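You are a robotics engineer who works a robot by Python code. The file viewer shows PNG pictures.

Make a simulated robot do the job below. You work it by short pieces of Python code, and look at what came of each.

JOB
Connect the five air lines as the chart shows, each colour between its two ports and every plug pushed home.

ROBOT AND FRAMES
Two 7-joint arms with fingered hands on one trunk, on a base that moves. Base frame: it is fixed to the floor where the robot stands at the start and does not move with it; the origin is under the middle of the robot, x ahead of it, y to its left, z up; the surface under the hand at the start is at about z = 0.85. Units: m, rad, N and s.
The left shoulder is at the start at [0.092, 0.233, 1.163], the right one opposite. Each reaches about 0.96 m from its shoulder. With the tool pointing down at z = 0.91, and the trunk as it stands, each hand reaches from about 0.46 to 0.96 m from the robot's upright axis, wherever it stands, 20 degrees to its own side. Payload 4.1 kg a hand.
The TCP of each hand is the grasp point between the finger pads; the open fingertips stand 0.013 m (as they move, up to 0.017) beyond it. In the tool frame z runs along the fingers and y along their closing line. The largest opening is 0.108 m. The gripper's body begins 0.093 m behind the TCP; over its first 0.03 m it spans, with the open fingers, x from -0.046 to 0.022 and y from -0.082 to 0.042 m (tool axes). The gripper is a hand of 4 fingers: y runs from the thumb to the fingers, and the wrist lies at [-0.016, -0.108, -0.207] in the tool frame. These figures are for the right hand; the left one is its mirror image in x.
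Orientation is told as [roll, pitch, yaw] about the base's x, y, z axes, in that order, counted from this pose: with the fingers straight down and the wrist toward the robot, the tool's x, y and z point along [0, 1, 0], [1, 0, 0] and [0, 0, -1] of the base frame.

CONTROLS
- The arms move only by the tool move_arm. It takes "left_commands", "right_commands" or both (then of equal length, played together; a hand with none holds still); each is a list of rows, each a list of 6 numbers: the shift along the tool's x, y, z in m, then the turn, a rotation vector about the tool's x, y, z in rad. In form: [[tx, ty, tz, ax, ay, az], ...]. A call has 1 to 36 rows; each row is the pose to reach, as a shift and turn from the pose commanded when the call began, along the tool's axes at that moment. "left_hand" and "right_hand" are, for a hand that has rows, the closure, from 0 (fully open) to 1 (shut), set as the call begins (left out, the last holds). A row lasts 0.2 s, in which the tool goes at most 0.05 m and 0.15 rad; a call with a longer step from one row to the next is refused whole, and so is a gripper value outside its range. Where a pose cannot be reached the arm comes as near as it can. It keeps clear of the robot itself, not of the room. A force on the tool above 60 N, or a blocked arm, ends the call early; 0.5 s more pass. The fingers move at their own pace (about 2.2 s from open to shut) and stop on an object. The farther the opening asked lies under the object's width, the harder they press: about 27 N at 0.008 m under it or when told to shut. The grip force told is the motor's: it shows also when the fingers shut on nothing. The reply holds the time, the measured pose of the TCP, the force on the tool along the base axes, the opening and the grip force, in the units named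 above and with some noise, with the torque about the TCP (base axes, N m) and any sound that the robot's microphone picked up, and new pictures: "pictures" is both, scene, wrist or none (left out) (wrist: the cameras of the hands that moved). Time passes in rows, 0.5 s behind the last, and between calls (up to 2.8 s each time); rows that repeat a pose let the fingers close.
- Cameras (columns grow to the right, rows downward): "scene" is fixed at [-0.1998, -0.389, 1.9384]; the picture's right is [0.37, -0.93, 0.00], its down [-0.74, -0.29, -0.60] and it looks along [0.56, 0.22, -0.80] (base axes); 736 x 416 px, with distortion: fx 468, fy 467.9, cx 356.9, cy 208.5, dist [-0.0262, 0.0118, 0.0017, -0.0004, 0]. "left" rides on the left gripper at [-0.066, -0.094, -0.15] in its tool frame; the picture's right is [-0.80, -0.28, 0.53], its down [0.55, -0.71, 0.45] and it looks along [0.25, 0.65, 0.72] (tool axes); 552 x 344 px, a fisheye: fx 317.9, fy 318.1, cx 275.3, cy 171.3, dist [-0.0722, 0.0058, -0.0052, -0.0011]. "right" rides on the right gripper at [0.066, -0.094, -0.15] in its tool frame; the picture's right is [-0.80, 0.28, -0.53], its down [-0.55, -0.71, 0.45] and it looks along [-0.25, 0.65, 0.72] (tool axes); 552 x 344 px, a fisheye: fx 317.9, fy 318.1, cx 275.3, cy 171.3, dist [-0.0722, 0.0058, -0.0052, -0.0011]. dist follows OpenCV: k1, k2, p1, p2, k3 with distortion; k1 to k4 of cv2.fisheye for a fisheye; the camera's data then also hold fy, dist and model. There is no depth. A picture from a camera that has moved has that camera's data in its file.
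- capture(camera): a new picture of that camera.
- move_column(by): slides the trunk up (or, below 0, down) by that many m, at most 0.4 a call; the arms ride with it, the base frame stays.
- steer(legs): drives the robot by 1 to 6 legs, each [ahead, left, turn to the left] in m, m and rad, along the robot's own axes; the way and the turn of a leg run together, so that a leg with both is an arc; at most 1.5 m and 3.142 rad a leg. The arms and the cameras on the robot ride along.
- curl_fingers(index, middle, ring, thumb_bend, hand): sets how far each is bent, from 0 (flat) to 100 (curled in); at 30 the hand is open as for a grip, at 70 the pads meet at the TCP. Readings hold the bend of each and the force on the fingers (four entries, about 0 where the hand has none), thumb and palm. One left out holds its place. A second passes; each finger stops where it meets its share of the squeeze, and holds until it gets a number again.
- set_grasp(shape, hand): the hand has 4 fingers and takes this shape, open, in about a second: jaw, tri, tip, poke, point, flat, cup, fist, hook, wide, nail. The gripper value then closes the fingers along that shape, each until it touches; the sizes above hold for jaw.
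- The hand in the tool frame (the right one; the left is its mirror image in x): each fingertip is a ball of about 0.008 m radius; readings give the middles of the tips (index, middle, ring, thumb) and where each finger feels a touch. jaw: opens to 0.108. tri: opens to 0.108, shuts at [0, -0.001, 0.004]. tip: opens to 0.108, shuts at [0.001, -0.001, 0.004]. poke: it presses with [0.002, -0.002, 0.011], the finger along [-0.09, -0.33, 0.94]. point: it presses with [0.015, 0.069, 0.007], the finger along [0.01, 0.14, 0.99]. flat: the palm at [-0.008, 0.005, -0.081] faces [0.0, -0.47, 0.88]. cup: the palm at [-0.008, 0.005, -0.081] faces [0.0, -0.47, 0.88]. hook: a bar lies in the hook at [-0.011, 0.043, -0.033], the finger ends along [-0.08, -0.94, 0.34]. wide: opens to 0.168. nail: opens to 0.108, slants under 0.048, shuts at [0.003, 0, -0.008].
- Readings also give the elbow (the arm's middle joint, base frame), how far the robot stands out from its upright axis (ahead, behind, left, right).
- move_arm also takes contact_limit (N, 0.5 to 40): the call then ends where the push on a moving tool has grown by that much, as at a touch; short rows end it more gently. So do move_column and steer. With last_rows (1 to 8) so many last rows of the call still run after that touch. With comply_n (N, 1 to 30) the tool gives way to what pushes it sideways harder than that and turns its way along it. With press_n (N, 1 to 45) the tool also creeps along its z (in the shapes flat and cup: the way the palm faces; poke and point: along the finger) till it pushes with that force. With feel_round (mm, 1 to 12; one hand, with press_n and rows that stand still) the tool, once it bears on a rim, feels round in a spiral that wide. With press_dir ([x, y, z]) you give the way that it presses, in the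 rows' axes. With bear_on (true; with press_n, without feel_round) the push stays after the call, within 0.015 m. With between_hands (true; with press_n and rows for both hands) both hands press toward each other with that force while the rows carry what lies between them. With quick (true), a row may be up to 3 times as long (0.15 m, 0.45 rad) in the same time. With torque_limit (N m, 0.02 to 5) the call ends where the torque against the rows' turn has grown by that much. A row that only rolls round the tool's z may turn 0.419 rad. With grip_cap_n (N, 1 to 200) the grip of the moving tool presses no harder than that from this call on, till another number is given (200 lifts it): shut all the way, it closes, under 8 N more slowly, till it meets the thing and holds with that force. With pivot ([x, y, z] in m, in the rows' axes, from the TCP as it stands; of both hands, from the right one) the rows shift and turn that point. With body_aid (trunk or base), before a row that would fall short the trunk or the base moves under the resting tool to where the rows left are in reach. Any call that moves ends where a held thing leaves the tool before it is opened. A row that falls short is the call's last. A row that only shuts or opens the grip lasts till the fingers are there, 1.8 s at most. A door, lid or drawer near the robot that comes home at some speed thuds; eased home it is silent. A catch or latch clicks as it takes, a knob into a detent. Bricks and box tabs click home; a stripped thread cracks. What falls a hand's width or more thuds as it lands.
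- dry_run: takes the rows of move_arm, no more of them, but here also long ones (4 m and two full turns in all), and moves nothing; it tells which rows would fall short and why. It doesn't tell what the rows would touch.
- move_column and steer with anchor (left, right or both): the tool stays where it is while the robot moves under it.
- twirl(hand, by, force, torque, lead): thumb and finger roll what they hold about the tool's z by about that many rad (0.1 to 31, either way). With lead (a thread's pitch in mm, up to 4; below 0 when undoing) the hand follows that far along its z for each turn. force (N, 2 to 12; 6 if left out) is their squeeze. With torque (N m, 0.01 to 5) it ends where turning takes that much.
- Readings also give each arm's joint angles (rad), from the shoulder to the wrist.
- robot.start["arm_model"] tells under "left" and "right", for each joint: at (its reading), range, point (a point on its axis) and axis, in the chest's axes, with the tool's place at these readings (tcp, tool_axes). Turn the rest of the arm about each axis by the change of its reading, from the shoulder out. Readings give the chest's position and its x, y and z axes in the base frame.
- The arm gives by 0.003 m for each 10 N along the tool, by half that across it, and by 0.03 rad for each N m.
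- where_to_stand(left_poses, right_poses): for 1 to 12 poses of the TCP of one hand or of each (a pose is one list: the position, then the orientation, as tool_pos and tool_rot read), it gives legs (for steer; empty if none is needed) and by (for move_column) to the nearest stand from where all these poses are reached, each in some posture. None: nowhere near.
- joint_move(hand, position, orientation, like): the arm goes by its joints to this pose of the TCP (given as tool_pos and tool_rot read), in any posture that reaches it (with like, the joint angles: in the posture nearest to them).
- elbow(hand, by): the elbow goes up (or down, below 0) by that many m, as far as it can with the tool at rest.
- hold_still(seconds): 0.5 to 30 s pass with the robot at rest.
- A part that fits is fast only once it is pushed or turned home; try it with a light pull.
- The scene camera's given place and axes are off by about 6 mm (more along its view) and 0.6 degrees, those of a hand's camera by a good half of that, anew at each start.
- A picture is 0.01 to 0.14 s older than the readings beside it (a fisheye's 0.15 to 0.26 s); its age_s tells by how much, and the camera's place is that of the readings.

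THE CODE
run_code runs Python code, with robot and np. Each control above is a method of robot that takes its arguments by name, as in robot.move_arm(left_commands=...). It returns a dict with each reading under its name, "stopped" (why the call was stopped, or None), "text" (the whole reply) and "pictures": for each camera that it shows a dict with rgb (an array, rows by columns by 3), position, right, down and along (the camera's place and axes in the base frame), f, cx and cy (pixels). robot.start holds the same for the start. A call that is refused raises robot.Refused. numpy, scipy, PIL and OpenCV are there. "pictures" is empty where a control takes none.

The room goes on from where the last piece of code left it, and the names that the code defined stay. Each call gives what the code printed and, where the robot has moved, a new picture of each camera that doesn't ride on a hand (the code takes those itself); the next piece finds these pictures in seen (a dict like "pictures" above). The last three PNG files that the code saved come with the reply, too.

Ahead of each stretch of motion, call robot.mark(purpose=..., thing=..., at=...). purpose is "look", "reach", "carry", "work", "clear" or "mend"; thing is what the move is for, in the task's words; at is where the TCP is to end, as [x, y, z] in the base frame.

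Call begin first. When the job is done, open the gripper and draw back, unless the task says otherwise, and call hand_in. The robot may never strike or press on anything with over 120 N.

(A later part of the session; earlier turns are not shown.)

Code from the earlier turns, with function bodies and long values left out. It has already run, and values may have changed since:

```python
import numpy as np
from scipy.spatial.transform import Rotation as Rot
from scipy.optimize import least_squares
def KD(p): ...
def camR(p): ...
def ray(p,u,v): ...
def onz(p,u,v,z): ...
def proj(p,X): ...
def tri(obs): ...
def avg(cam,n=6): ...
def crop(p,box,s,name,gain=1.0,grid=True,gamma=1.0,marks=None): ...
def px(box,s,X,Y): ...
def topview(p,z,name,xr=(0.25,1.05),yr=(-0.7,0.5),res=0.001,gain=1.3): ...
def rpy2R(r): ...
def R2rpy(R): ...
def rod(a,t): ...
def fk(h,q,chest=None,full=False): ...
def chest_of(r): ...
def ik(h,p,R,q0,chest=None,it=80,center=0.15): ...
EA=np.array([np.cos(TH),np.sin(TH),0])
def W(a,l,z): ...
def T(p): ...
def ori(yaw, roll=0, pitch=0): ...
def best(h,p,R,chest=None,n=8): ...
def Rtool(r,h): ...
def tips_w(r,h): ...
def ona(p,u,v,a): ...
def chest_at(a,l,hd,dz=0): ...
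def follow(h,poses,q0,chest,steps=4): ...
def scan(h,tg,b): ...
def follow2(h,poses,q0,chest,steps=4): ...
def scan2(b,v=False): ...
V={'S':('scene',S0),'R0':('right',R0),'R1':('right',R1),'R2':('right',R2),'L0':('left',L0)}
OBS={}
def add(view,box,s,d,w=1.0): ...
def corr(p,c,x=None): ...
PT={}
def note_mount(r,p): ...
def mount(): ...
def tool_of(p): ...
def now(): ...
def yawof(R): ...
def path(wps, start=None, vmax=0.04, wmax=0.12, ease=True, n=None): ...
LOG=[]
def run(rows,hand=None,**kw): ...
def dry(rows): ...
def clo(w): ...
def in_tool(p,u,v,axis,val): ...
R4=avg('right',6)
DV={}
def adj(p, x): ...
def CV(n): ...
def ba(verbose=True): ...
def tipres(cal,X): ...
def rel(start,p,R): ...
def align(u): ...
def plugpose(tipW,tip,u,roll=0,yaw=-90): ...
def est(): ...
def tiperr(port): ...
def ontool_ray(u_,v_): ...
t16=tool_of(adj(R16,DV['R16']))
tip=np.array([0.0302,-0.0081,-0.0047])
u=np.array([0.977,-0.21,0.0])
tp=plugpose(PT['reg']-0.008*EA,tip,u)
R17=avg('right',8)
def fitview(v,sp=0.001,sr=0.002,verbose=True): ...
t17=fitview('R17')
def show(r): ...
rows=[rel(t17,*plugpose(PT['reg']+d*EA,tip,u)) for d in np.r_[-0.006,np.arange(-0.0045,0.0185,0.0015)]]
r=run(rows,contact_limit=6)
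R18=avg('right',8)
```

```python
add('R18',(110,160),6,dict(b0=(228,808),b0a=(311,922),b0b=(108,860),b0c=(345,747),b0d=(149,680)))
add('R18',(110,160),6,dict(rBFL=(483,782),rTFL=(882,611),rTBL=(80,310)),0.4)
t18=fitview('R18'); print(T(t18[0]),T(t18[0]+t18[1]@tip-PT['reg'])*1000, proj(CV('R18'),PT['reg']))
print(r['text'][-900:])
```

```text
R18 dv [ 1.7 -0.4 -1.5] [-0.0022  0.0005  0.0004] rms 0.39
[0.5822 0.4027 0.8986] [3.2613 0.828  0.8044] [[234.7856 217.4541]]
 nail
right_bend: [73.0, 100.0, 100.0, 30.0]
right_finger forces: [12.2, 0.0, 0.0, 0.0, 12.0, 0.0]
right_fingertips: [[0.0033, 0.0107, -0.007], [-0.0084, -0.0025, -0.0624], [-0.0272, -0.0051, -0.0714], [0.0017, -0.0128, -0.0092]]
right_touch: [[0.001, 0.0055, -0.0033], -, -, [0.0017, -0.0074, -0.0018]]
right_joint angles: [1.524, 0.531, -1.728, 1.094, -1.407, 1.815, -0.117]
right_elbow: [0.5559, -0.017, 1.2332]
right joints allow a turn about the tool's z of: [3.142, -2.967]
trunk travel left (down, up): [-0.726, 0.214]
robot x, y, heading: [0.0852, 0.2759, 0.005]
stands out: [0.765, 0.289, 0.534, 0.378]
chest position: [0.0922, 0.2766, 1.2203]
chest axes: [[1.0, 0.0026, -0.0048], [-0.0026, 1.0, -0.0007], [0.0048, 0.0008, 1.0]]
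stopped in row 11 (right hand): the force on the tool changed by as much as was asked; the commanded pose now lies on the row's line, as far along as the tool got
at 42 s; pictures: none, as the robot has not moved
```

```python
rows=[rel(t18,t18[0]+W(d,-0.0006,-0.0006),t18[1]) for d in np.arange(0.0015,0.0185,0.0012)]
r=run(rows,contact_limit=14); print(tiperr(PT['reg'])); print(r['right_fingertips'])
R19=avg('right',8); V['R19']=('right',R19)
crop(R19,(225,190,305,260),14,'a.png',2.6,marks=proj(CV('R19'),np.array([PT['reg'],PT['rTFL']])))
crop(R19,(110,160,320,320),5,'b.png',2.2,marks=proj(CV('R19'),np.array([PT[k] for k in ('reg','b0','b0a','b0b','b0c','b0d')])))
```

```text
t 46.0 stopped stopped in row 15 (right hand): the force on the tool changed by as much as was asked; the | T [0.5956 0.4037 0.899 ] yaw -101.8 tilt [-0.1  0.2 -0. ] F(a,l,z) [-4.2  0.3 -0.2]  w 0.0066 grip 12.5 ff [11.9, 0.0, 0.0, 0.0, 14.2, 0.0] q [1.525, 0.522, -1.733, 1.049, -1.419, 1.817, -0.166] elbow [0.51 0.21 1.23]
   right_touch [[0.0014, 0.0063, -0.0056], None, None, [0.0028, -0.0076, -0.0022]]
   right joints allow a turn about the tool's z of [3.142, -4.363]
   stopped in row 15 (right hand) the force on the tool changed by as much as was asked; the commanded pose now lies on the row's line, as far along as the tool got
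[15.9  1.9  1.4]
[[0.0033, 0.0107, -0.007], [-0.0084, -0.0025, -0.0624], [-0.0272, -0.0051, -0.0714], [0.0017, -0.0128, -0.0092]]
at 46 s; pictures: scene, a.png, b.png
```

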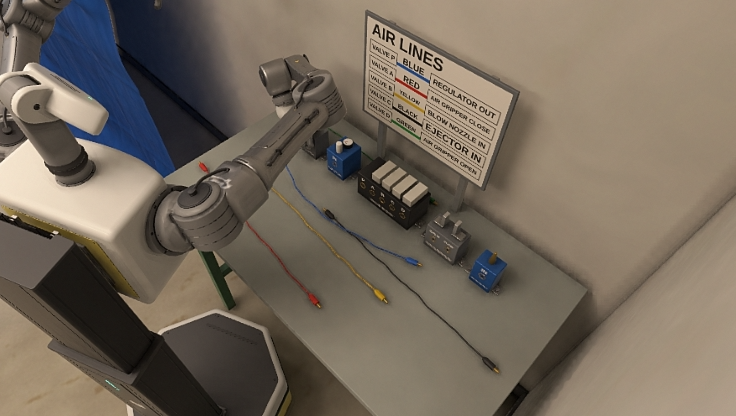

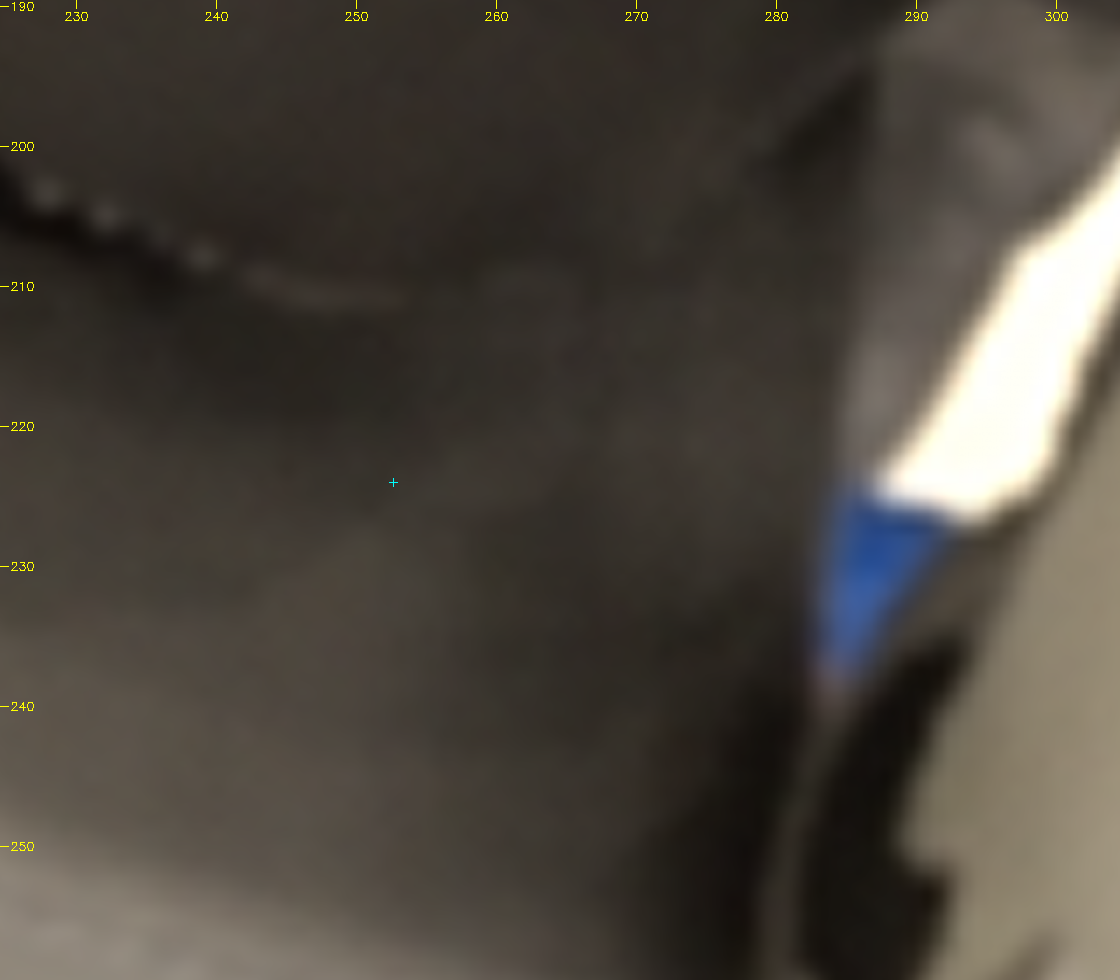

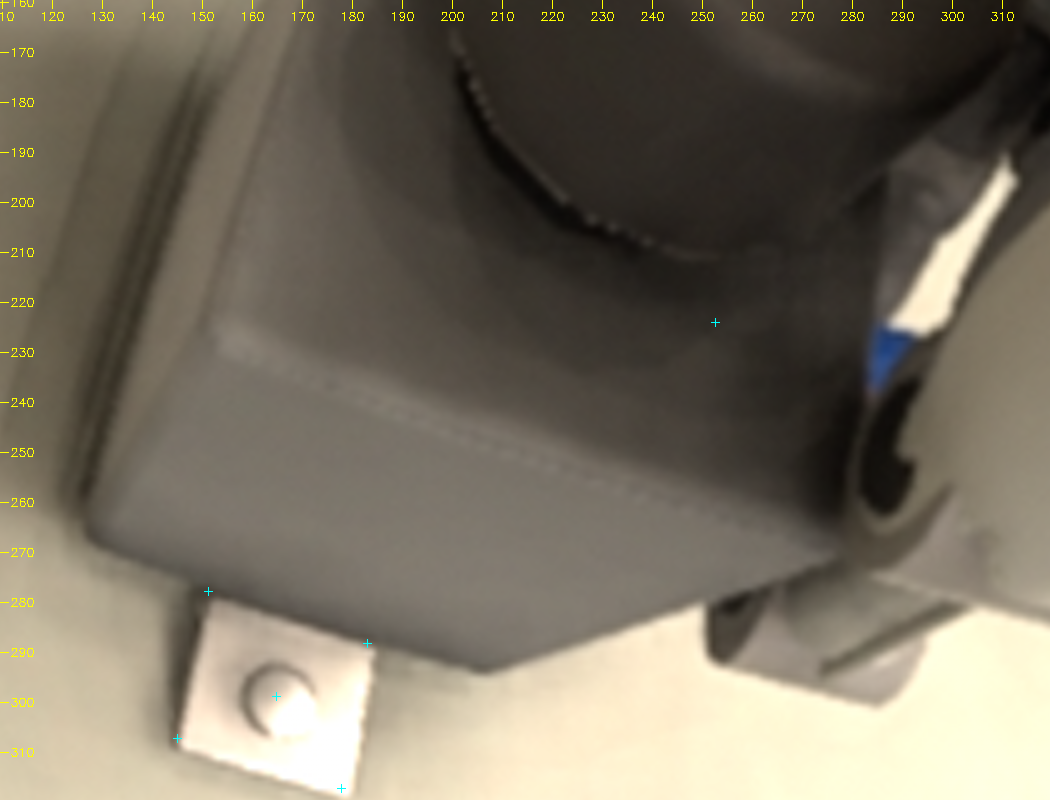

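```python
print([l for l in r['text'].split('\n') if not l.startswith(('left','right_','chest','trunk','robot','stands'))])
s0=est(); pin=np.array([0.0005,-0.0012,-0.005]); pw=s0[0]+s0[1]@pin
rows=[]
for y,d in [(-99,-0.0005),(-96,-0.001),(-93,-0.001),(-91,-0.0005)]+[(-90,d) for d in np.arange(0.0005,0.009,0.0012)]:
    R_=ori(y); rows.append(rel(s0,pw+W(d,-0.0007,-0.0005)-R_@pin,R_))
r=run(rows,contact_limit=14); p,R=est(); print('pinch a-travel',T(p+R@pin-pw)*1000)
print([l for l in r['text'].split('\n') if not l.startswith(('left','right_','chest','trunk','robot','stands'))])
R20=avg('right',8); V['R20']=('right',R20)
crop(R20,(110,160,320,320),5,'b.png',2.2,marks=proj(CV('R20'),np.array([PT[k] for k in ('reg','b0','b0a','b0b','b0c','b0d')])))
```

```text
['t: 46.0', "right joints allow a turn about the tool's z of: [3.142, -4.363]", "stopped in row 15 (right hand): the force on the tool changed by as much as was asked; the commanded pose now lies on the row's line, as far along as the tool got"]
t 48.9 stopped  | T [0.6026 0.402  0.899 ] yaw -90.5 tilt [ 0.   0.3 -0. ] F(a,l,z) [-16.4  -1.1  -0.2]  w 0.006 grip 14.5 ff [18.5, 0.0, 0.0, 0.0, 19.4, 0.0] q [1.548, 0.531, -1.758, 1.105, -1.503, 1.775, -0.309] elbow [0.51 0.21 1.24]
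   right_touch [[0.0, 0.0049, -0.0046], None, None, [0.0008, -0.0065, -0.0067]]
   right joints allow a turn about the tool's z of [3.316, -2.618]
pinch a-travel [ 7.1665 -1.59   -0.1428]
['t: 48.9', "right joints allow a turn about the tool's z of: [3.316, -2.618]"]
at 49 s; pictures: scene, b.png
```

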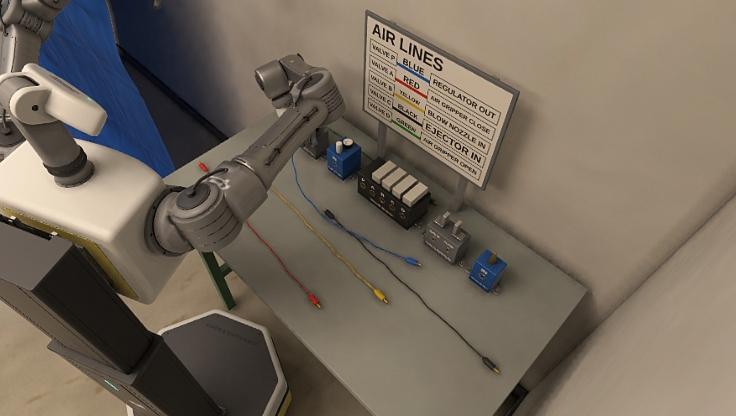

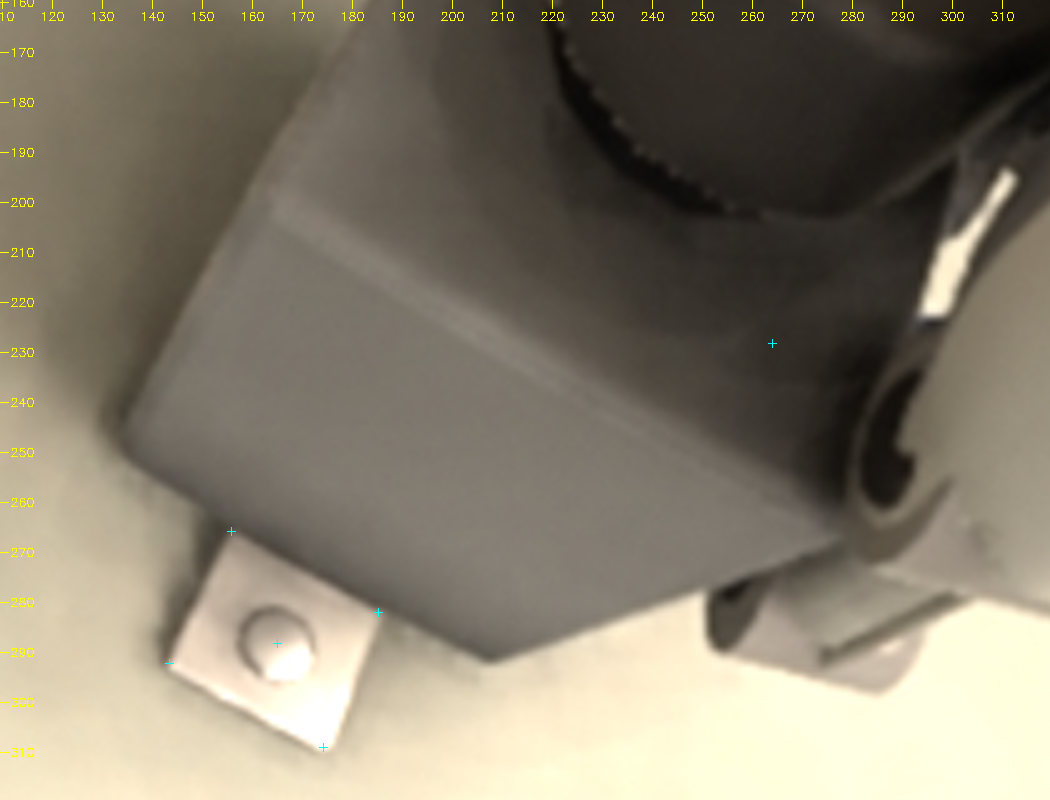

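```python
s0=est()
rows=[rel(s0,s0[0]+W(-d,0,0),s0[1]) for d in np.arange(0.0015,0.0075,0.001)]
r=run(rows+[rows[-1]]*2,contact_limit=21); p,R=est(); print('travel',T(p-s0[0])*1000)
R21=avg('right',8)
crop(R21,(225,190,305,260),14,'a.png',2.6)
```

```text
t 51.0 stopped  | T [0.6019 0.4011 0.8991] yaw -90.7 tilt [-0.   0.1 -0. ] F(a,l,z) [-4.  -0.6  0.9] ('mean', array([-3.46, -0.32,  1.1 ])) w 0.0059 grip 13.1 ff [15.3, 0.1, 0.1, 0.0, 15.8, 0.1] q [1.548, 0.536, -1.756, 1.115, -1.497, 1.778, -0.3] elbow [0.51 0.21 1.24]
   right_touch [[0.0007, 0.0062, -0.0032], None, None, [-0.0001, -0.0059, -0.006]]
   right joints allow a turn about the tool's z of [3.316, -4.189]
travel [-1.3656 -0.6389 -0.2216]
at 51 s; pictures: scene, a.png
```

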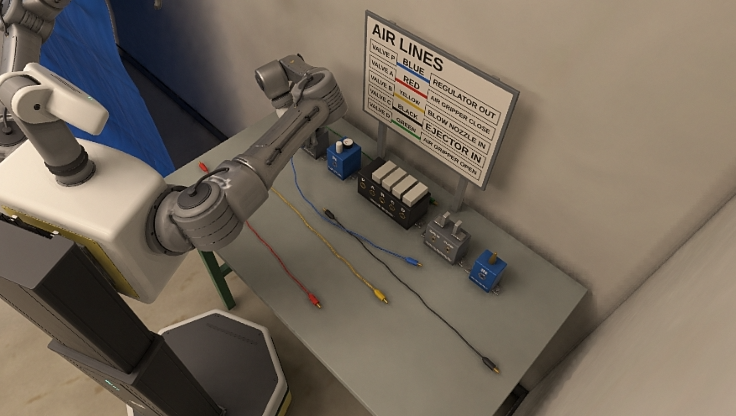

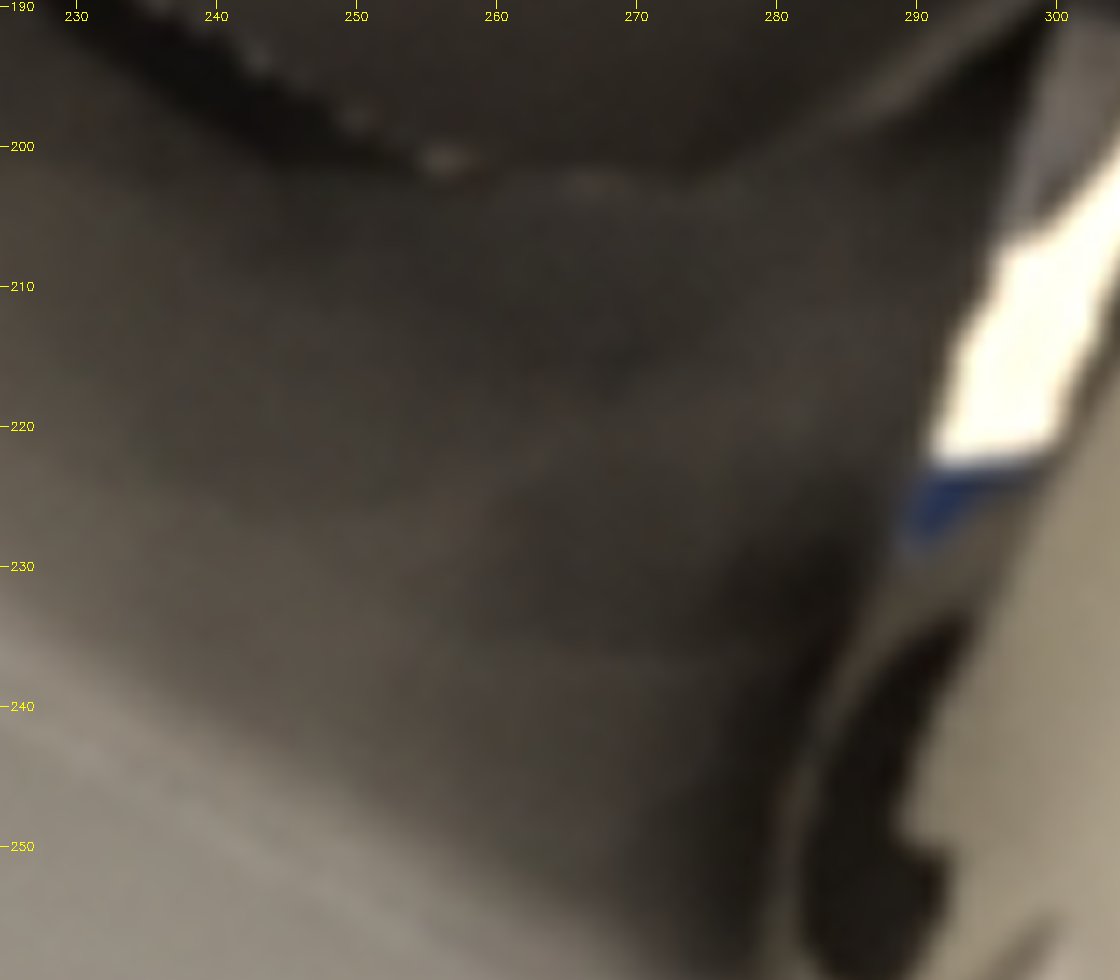

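```python
Sx=avg('scene',8); crop(Sx,(260,110,380,230),9,'b.png',1.7)
s0=est()
rows=[rel(s0,s0[0]+W(-d,0,0),s0[1]) for d in np.arange(0.0015,0.0185,0.0015)]
r=run(rows+[rows[-1]]*2,contact_limit=10); p,R=est(); print('travel',T(p-s0[0])*1000)
R22=avg('right',8)
crop(R22,(200,150,340,290),7,'a.png',2.6)
```

```text
t 53.9 stopped  | T [0.5825 0.4004 0.8989] yaw -90.6 tilt [ 0.  -0.2 -0. ] F(a,l,z) [ 0.8  0.2 -0.6] ('mean', array([-0.14, -0.24, -0.21])) w 0.0054 grip 5.9 ff [5.3, 0.0, 0.0, 0.0, 6.2, 0.0] q [1.548, 0.545, -1.749, 1.183, -1.487, 1.78, -0.243] elbow [0.52 0.21 1.25]
   right_touch [[0.0002, 0.005, -0.0036], None, None, [0.0002, -0.0057, -0.0051]]
   right joints allow a turn about the tool's z of [3.316, -2.793]
travel [-19.0429  -0.6749   0.0797]
at 54 s; pictures: scene, b.png, a.png
```

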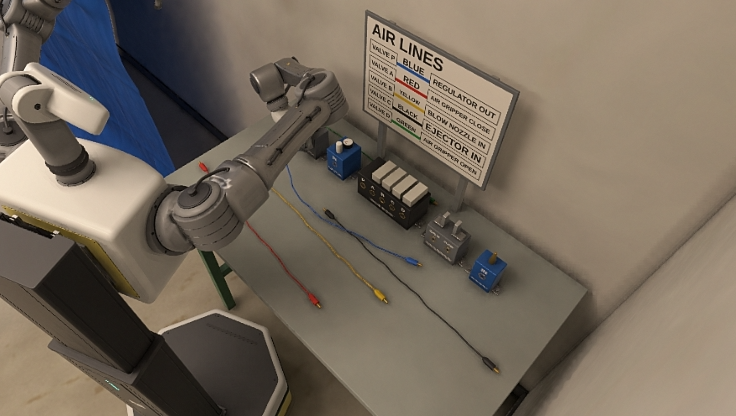

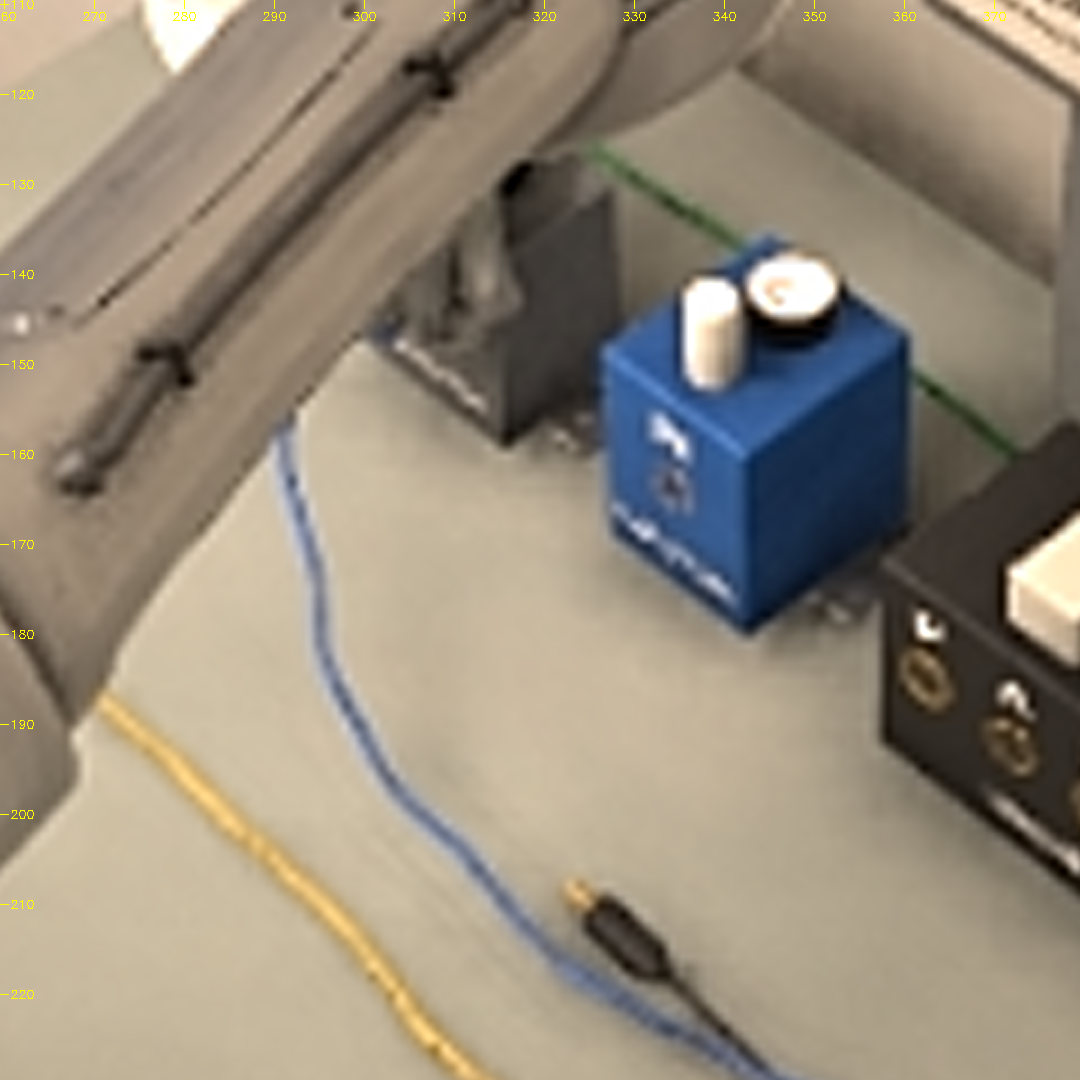

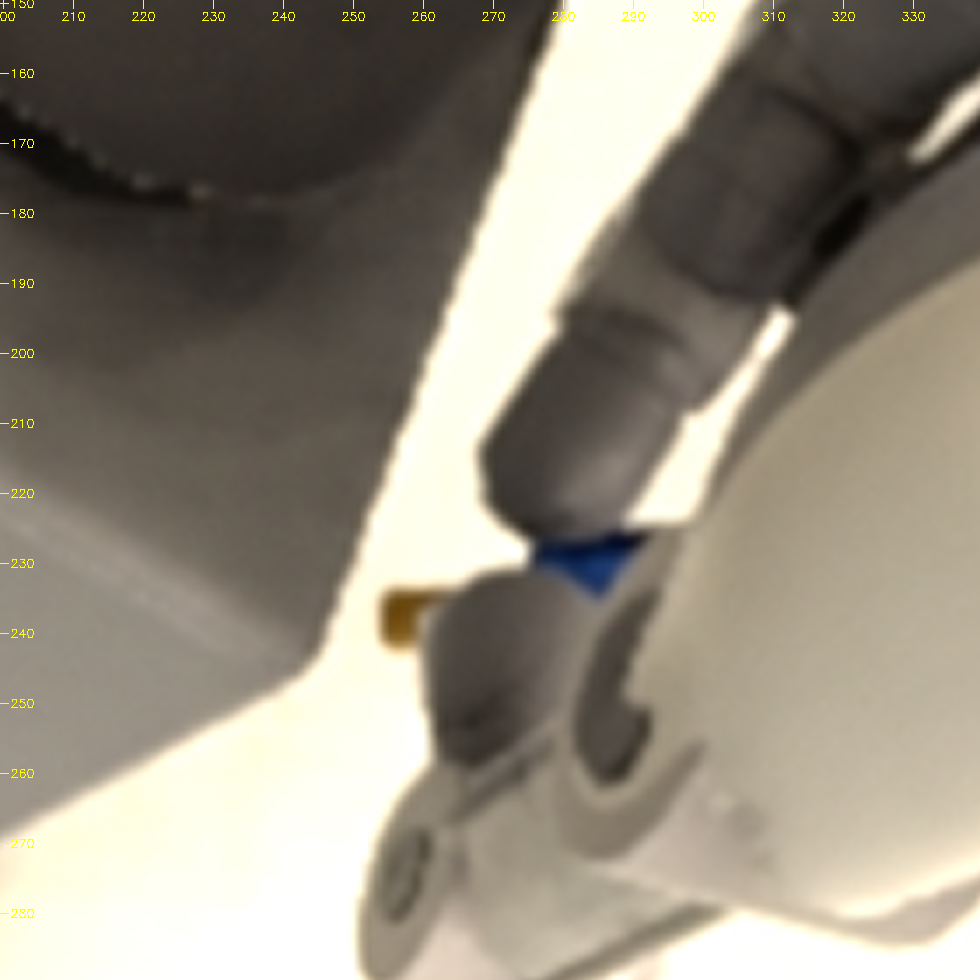

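```python
robot.mark(purpose='mend',thing='blue air line, left plug',at=W(0.53,0.39,0.858).tolist())
rows=path([(W(0.555,0.398,0.89),ori(-75)),(W(0.535,0.392,0.872),ori(-50)),(W(0.532,0.39,0.859),ori(-45))],vmax=0.012,wmax=0.11)
r=run(rows)
R23=avg('right',4); crop(R23,(150,120,390,340),4.5,'a.png',2.0)
```

```text
t 56.0 stopped stopped in row 9 (right hand): the held thing left the tool; the commanded pose is now the | T [0.5378 0.394  0.8749] yaw -54.0 tilt [ 0.1 -0.1 -0. ] F(a,l,z) [ 0.8 -0.1  0. ]  w 0.0 grip 9.7 ff [0.0, 0.0, 0.0, 0.1, 0.1, 0.0] q [1.593, 0.586, -1.819, 1.585, -1.765, 1.616, -0.443] elbow [0.52 0.2  1.27]
   right joints allow a turn about the tool's z of [3.84, -3.665]
   stopped in row 9 (right hand) the held thing left the tool; the commanded pose is now the measured one
at 56 s; pictures: scene, a.png
```

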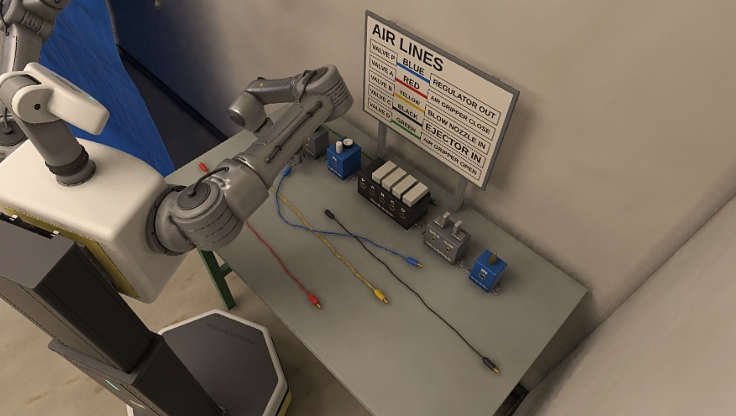

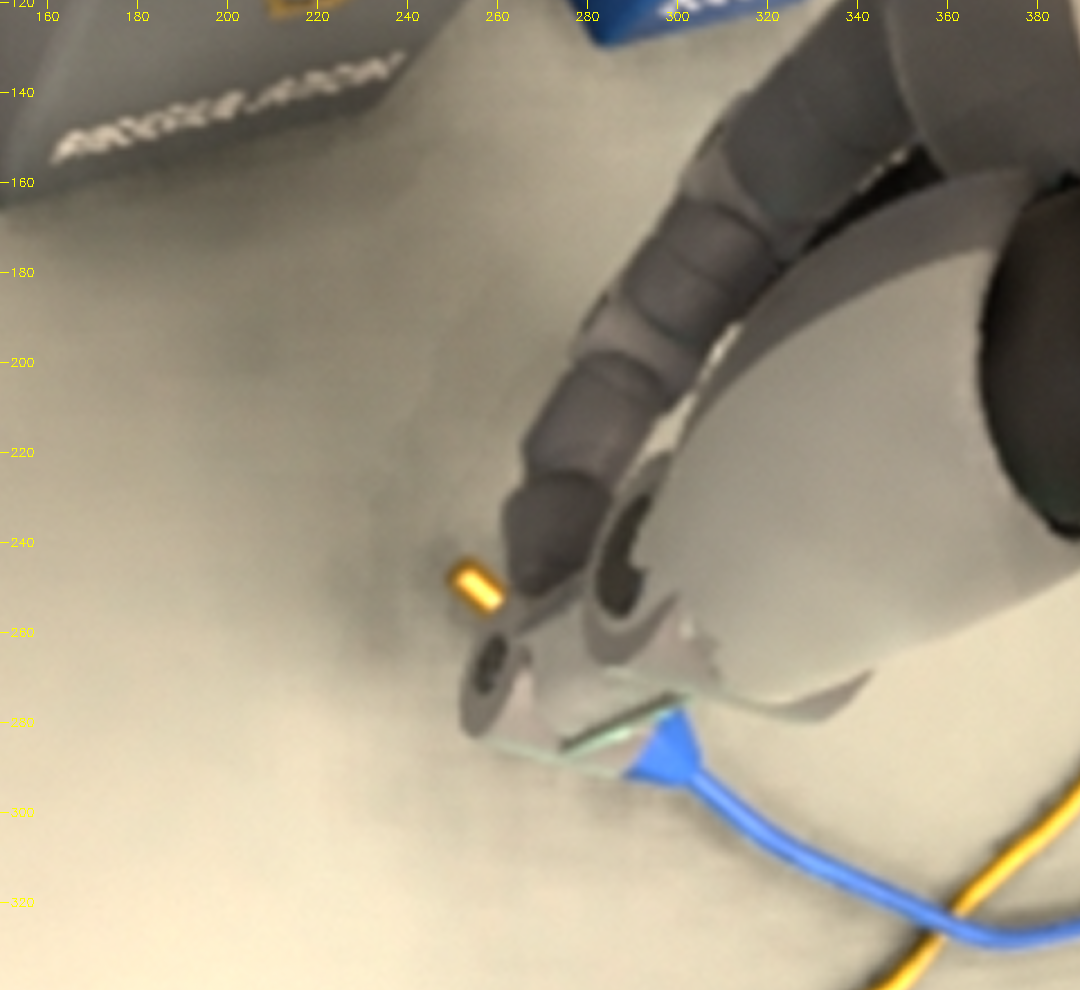

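```python
c=corr(R23,'right')
pts=[T(onz(c,*px((150,120),4.5,*XY),0.858)) for XY in [(458,571),(692,775)]]; dd=pts[0]-pts[1]; yw=np.degrees(np.arctan2(-dd[0],dd[1])); print(pts,yw)
rows=path([(W(0.505,0.385,0.905),ori(yw,-6,2))],vmax=0.02)
r=run(rows)
r=robot.set_grasp(shape='tri',hand='right'); LOG.append(r); show(r); print(r['right_fingertips'],r['right_bend'])
```

```text
[array([0.5385, 0.4012, 0.858 ]), array([0.494 , 0.3828, 0.858 ])] -67.55074293225776
t 57.3 stopped  | T [0.5031 0.3856 0.9052] yaw -67.6 tilt [-6.   2.3 -0.1] F(a,l,z) [-0.2 -0.1  0.4]  w 0.0 grip 13.8 ff [0.0, 0.0, 0.1, 0.1, 0.1, 0.0] q [1.66, 0.522, -1.85, 1.6, -1.597, 1.745, -0.166] elbow [0.51 0.23 1.28]
   right joints allow a turn about the tool's z of [3.491, -3.665]
t 58.2 stopped  | T [0.5033 0.3853 0.9051] yaw -67.6 tilt [-5.8  2.2 -0.1] F(a,l,z) [ 0.5  0.2 -0.4]  w 0.1006 grip 0.1 ff [0.0, 0.1, 0.0, 0.0, 0.0, 0.1] q [1.66, 0.524, -1.85, 1.599, -1.597, 1.745, -0.168] elbow [0.51 0.23 1.28]
[[0.0077, 0.0553, 0.006], [-0.0101, 0.0528, 0.0041], [-0.0264, -0.0074, -0.0615], [-0.0077, -0.0556, 0.0029]] [33.0, 36.0, 96.0, 32.0]
at 58 s; pictures: scene
```

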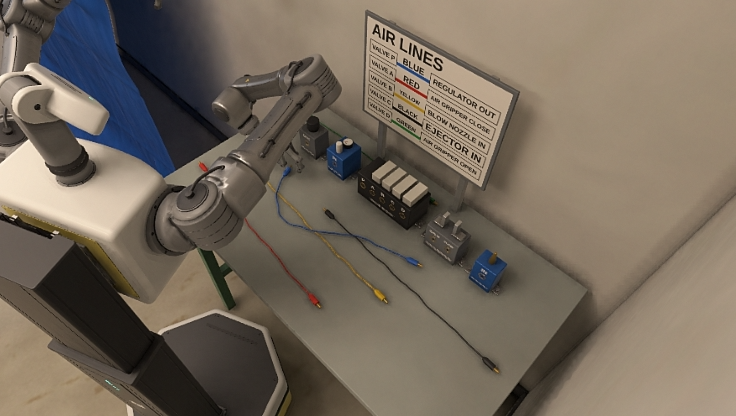

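```python
R24=avg('right',6); V['R24']=('right',R24)
crop(R24,(100,60,380,344),4,'a.png',1.8,marks=proj(CV('R24'),np.array(list(PT.values()))))
```

```text
at 58 s; pictures: a.png
```

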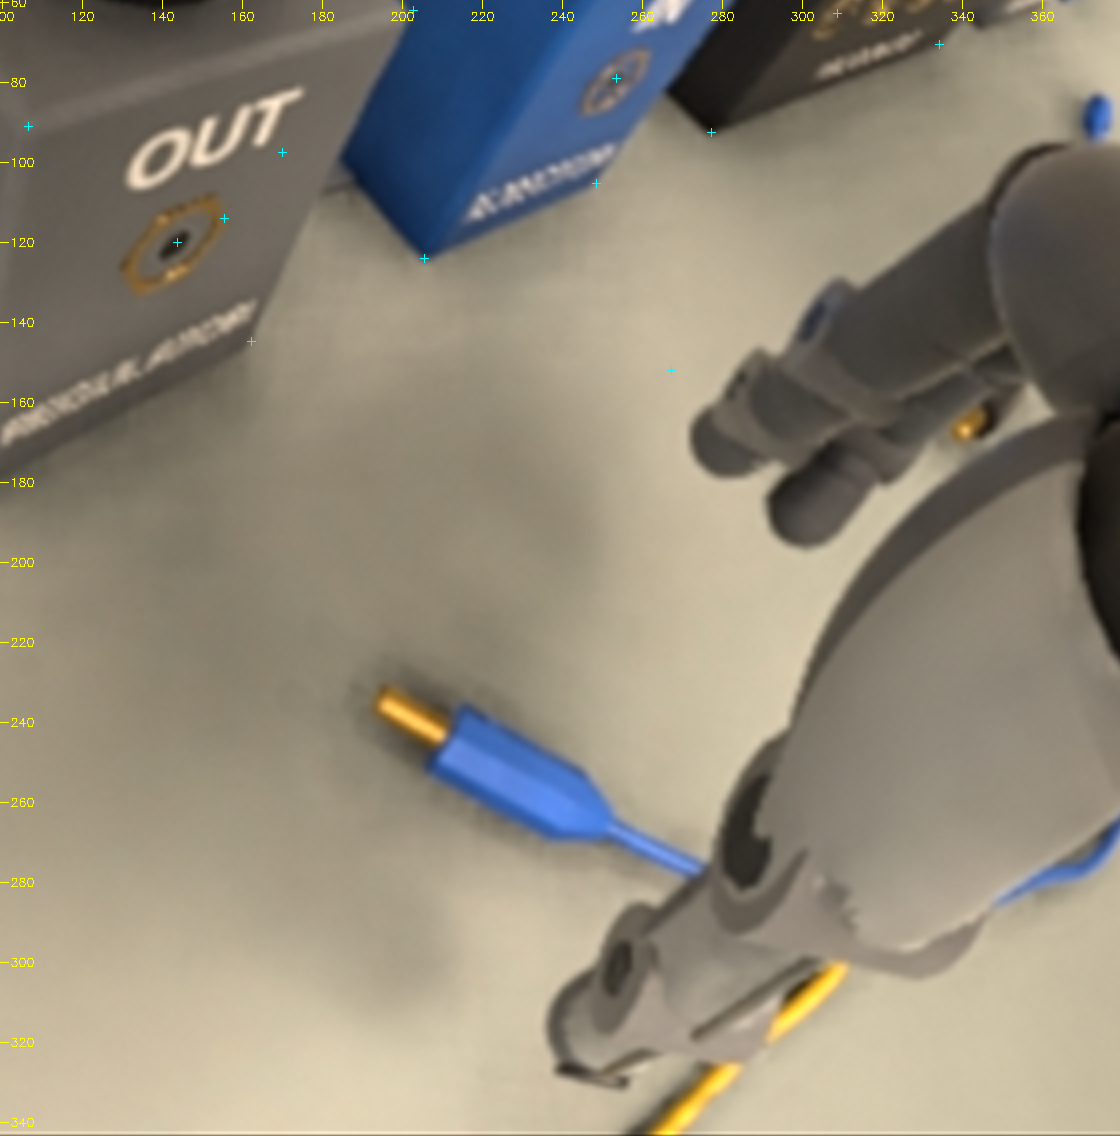

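```python
crop(R24,(115,95,175,145),18,'a.png',2.2)
crop(R24,(180,215,280,285),11,'b.png',1.8)
crop(R4,(255,95,310,140),18,'c.png',2.0)
```

```text
at 58 s; pictures: a.png, b.png, c.png
```

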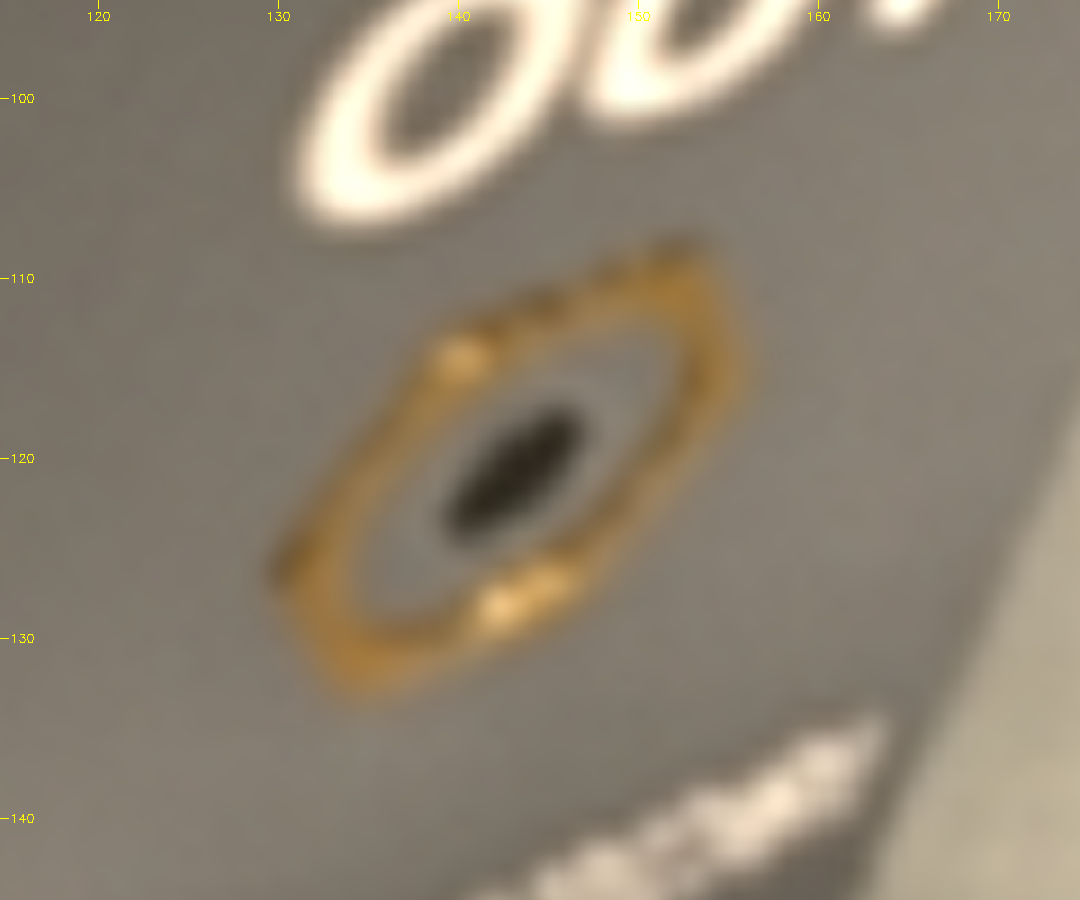

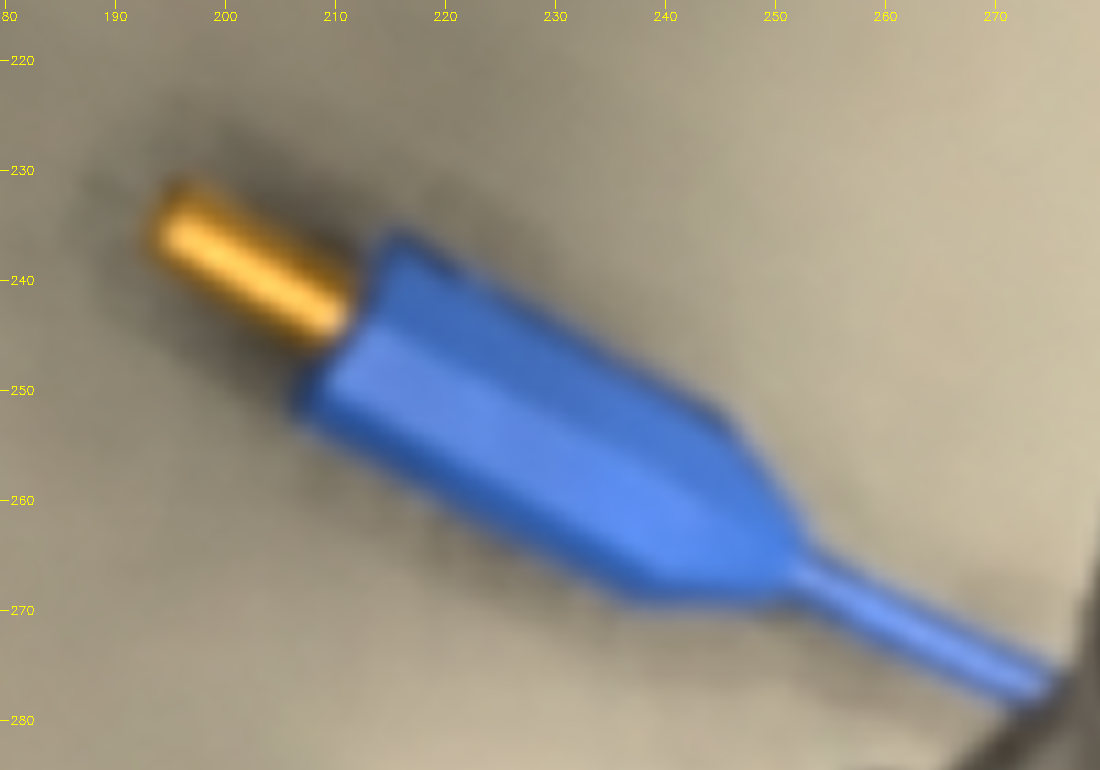

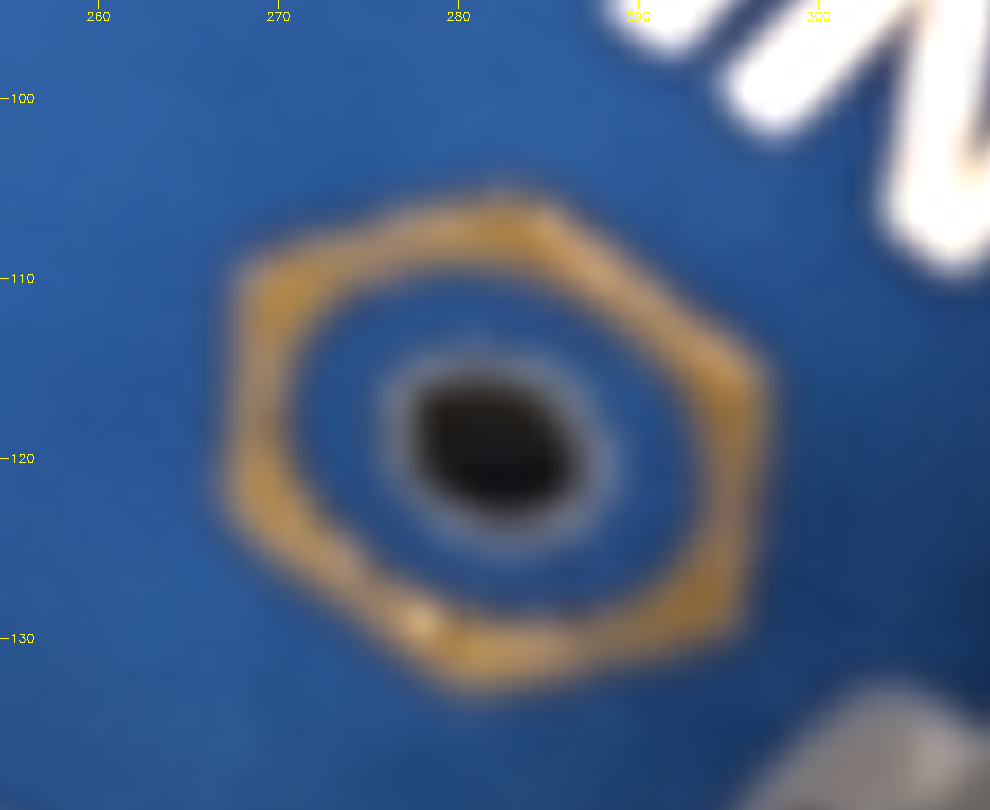

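```python
add('R24',(115,95),18,dict(reg=(515,476)),1.4)
add('R24',(100,60),4,dict(ej=(615,83),eBFL=(424,264),eBFR=(596,184),rBFR=(250,344),vBFL=(713,135)),0.6)
ba(); print(T(PT['reg']),T(PT['ej']))
c=CV('R24'); t24=tool_of(adj(R24,DV['R24']))
pts=[onz(c,*px((180,215),11,*XY),0.858) for XY in [(160,207),(338,325),(802,572),(400,230),(728,412),(292,410),(630,605)]]; print(T(pts))
dd=pts[0]-pts[2]; ax=dd/np.linalg.norm(dd); yw=np.degrees(np.arctan2(-T(dd)[0],T(dd)[1])); print('yaw',yw,'along',[round((pts[0]-p)@ax,4) for p in pts])
```

```text
right [ 0.001  -0.0014 -0.0055  0.     -0.0032  0.0043] sd [0.0005 0.0006 0.0009 0.0023 0.0019 0.0018]
{'S': 0.26, 'R0': 0.35, 'R1': 0.33, 'R2': 0.37, 'L0': 0.38, 'R3': 0.25, 'R4': 0.2, 'R7': 0.4, 'R8': 0.27, 'R12': 0.3, 'R13': 0.39, 'R14': 0.19, 'R15': 0.2, 'R16': 0.14, 'R17': 0.2, 'R18': 0.33, 'R24': 0.19}
{'R0': [0.1, -0.2, -0.3], 'R1': [-0.3, -0.2, 0.2], 'R2': [-0.1, -0.2, -0.3], 'L0': [-0.0, -0.0, -0.1], 'R3': [0.3, -0.0, 0.7], 'R4': [-0.5, 0.1, 0.3], 'R7': [1.0, 0.7, 0.5], 'R8': [0.6, -0.7, 0.1], 'R12': [-0.6, 0.3, -0.0], 'R13': [-0.3, 0.5, -0.4], 'R14': [-1.0, 0.4, -0.1], 'R15': [-0.3, -0.2, -0.0], 'R16': [-0.2, 1.1, -0.2], 'R17': [0.1, -1.1, 0.0], 'R18': [1.3, 0.1, -0.7], 'R24': [0.2, -0.3, 0.3]}
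  big R2 eTFL [-0.9  1. ]
[0.6103 0.4037 0.9027] [0.6114 0.2793 0.9029]
[[0.5378 0.3995 0.858 ]
 [0.5248 0.3951 0.858 ]
 [0.4921 0.3811 0.858 ]
 [0.5269 0.3865 0.858 ]
 [0.5033 0.3766 0.858 ]
 [0.5225 0.4021 0.858 ]
 [0.4986 0.393  0.858 ]]
yaw -68.17487521200523 along [np.float64(0.0), np.float64(0.0138), np.float64(0.0493), np.float64(0.0149), np.float64(0.0406), np.float64(0.0133), np.float64(0.0388)]
at 58 s; pictures: none, as the robot has not moved
```

```python
gp=pts[0]-ax*0.032
Rg=ori(yw,-6,4); tcp=gp-Rg@np.array([0,-0.0005,0.006]); print(T(tcp))
robot.mark(purpose='reach',thing='blue air line, left plug',at=tcp.tolist())
tcp[2]=0.871
rows=path([(tcp+[0,0,0.018],Rg),(tcp,Rg)],start=t24,vmax=0.006); rows.append(rows[-1]); print(len(rows))
r=run(rows,clo(0.021),grip_cap_n=5); print(r['right_fingertips'],r['right_bend'])
R25=avg('right',4); t25=tool_of(R25); print(T(t25[0]))
crop(R25,(200,150,340,290),7,'a.png',2.0,marks=proj(corr(R25,'right'),t25[0]+np.r_[r['right_fingertips'],[[0.032,-0.0005,0.0125]]]@t25[1].T))
```

```text
[0.5077 0.3875 0.864 ]
9
t 60.5 stopped  | T [0.5088 0.3877 0.8718] yaw -68.4 tilt [-6.2  3.7 -0.2] F(a,l,z) [ 0.1  0.4 -0.6]  w 0.0201 grip 0.1 ff [0.0, 0.0, 0.0, 0.0, 0.1, 0.0] q [1.618, 0.478, -1.892, 1.548, -1.637, 1.698, -0.138] elbow [0.51 0.24 1.26]
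   right joints allow a turn about the tool's z of [3.316, -3.665]
[[0.0088, 0.0182, 0.005], [-0.0093, 0.0174, 0.0038], [-0.0272, -0.0077, -0.0601], [-0.0009, -0.019, 0.003]] [62.0, 62.0, 95.0, 62.0]
[0.5083 0.387  0.8716]
at 61 s; pictures: scene, a.png
```

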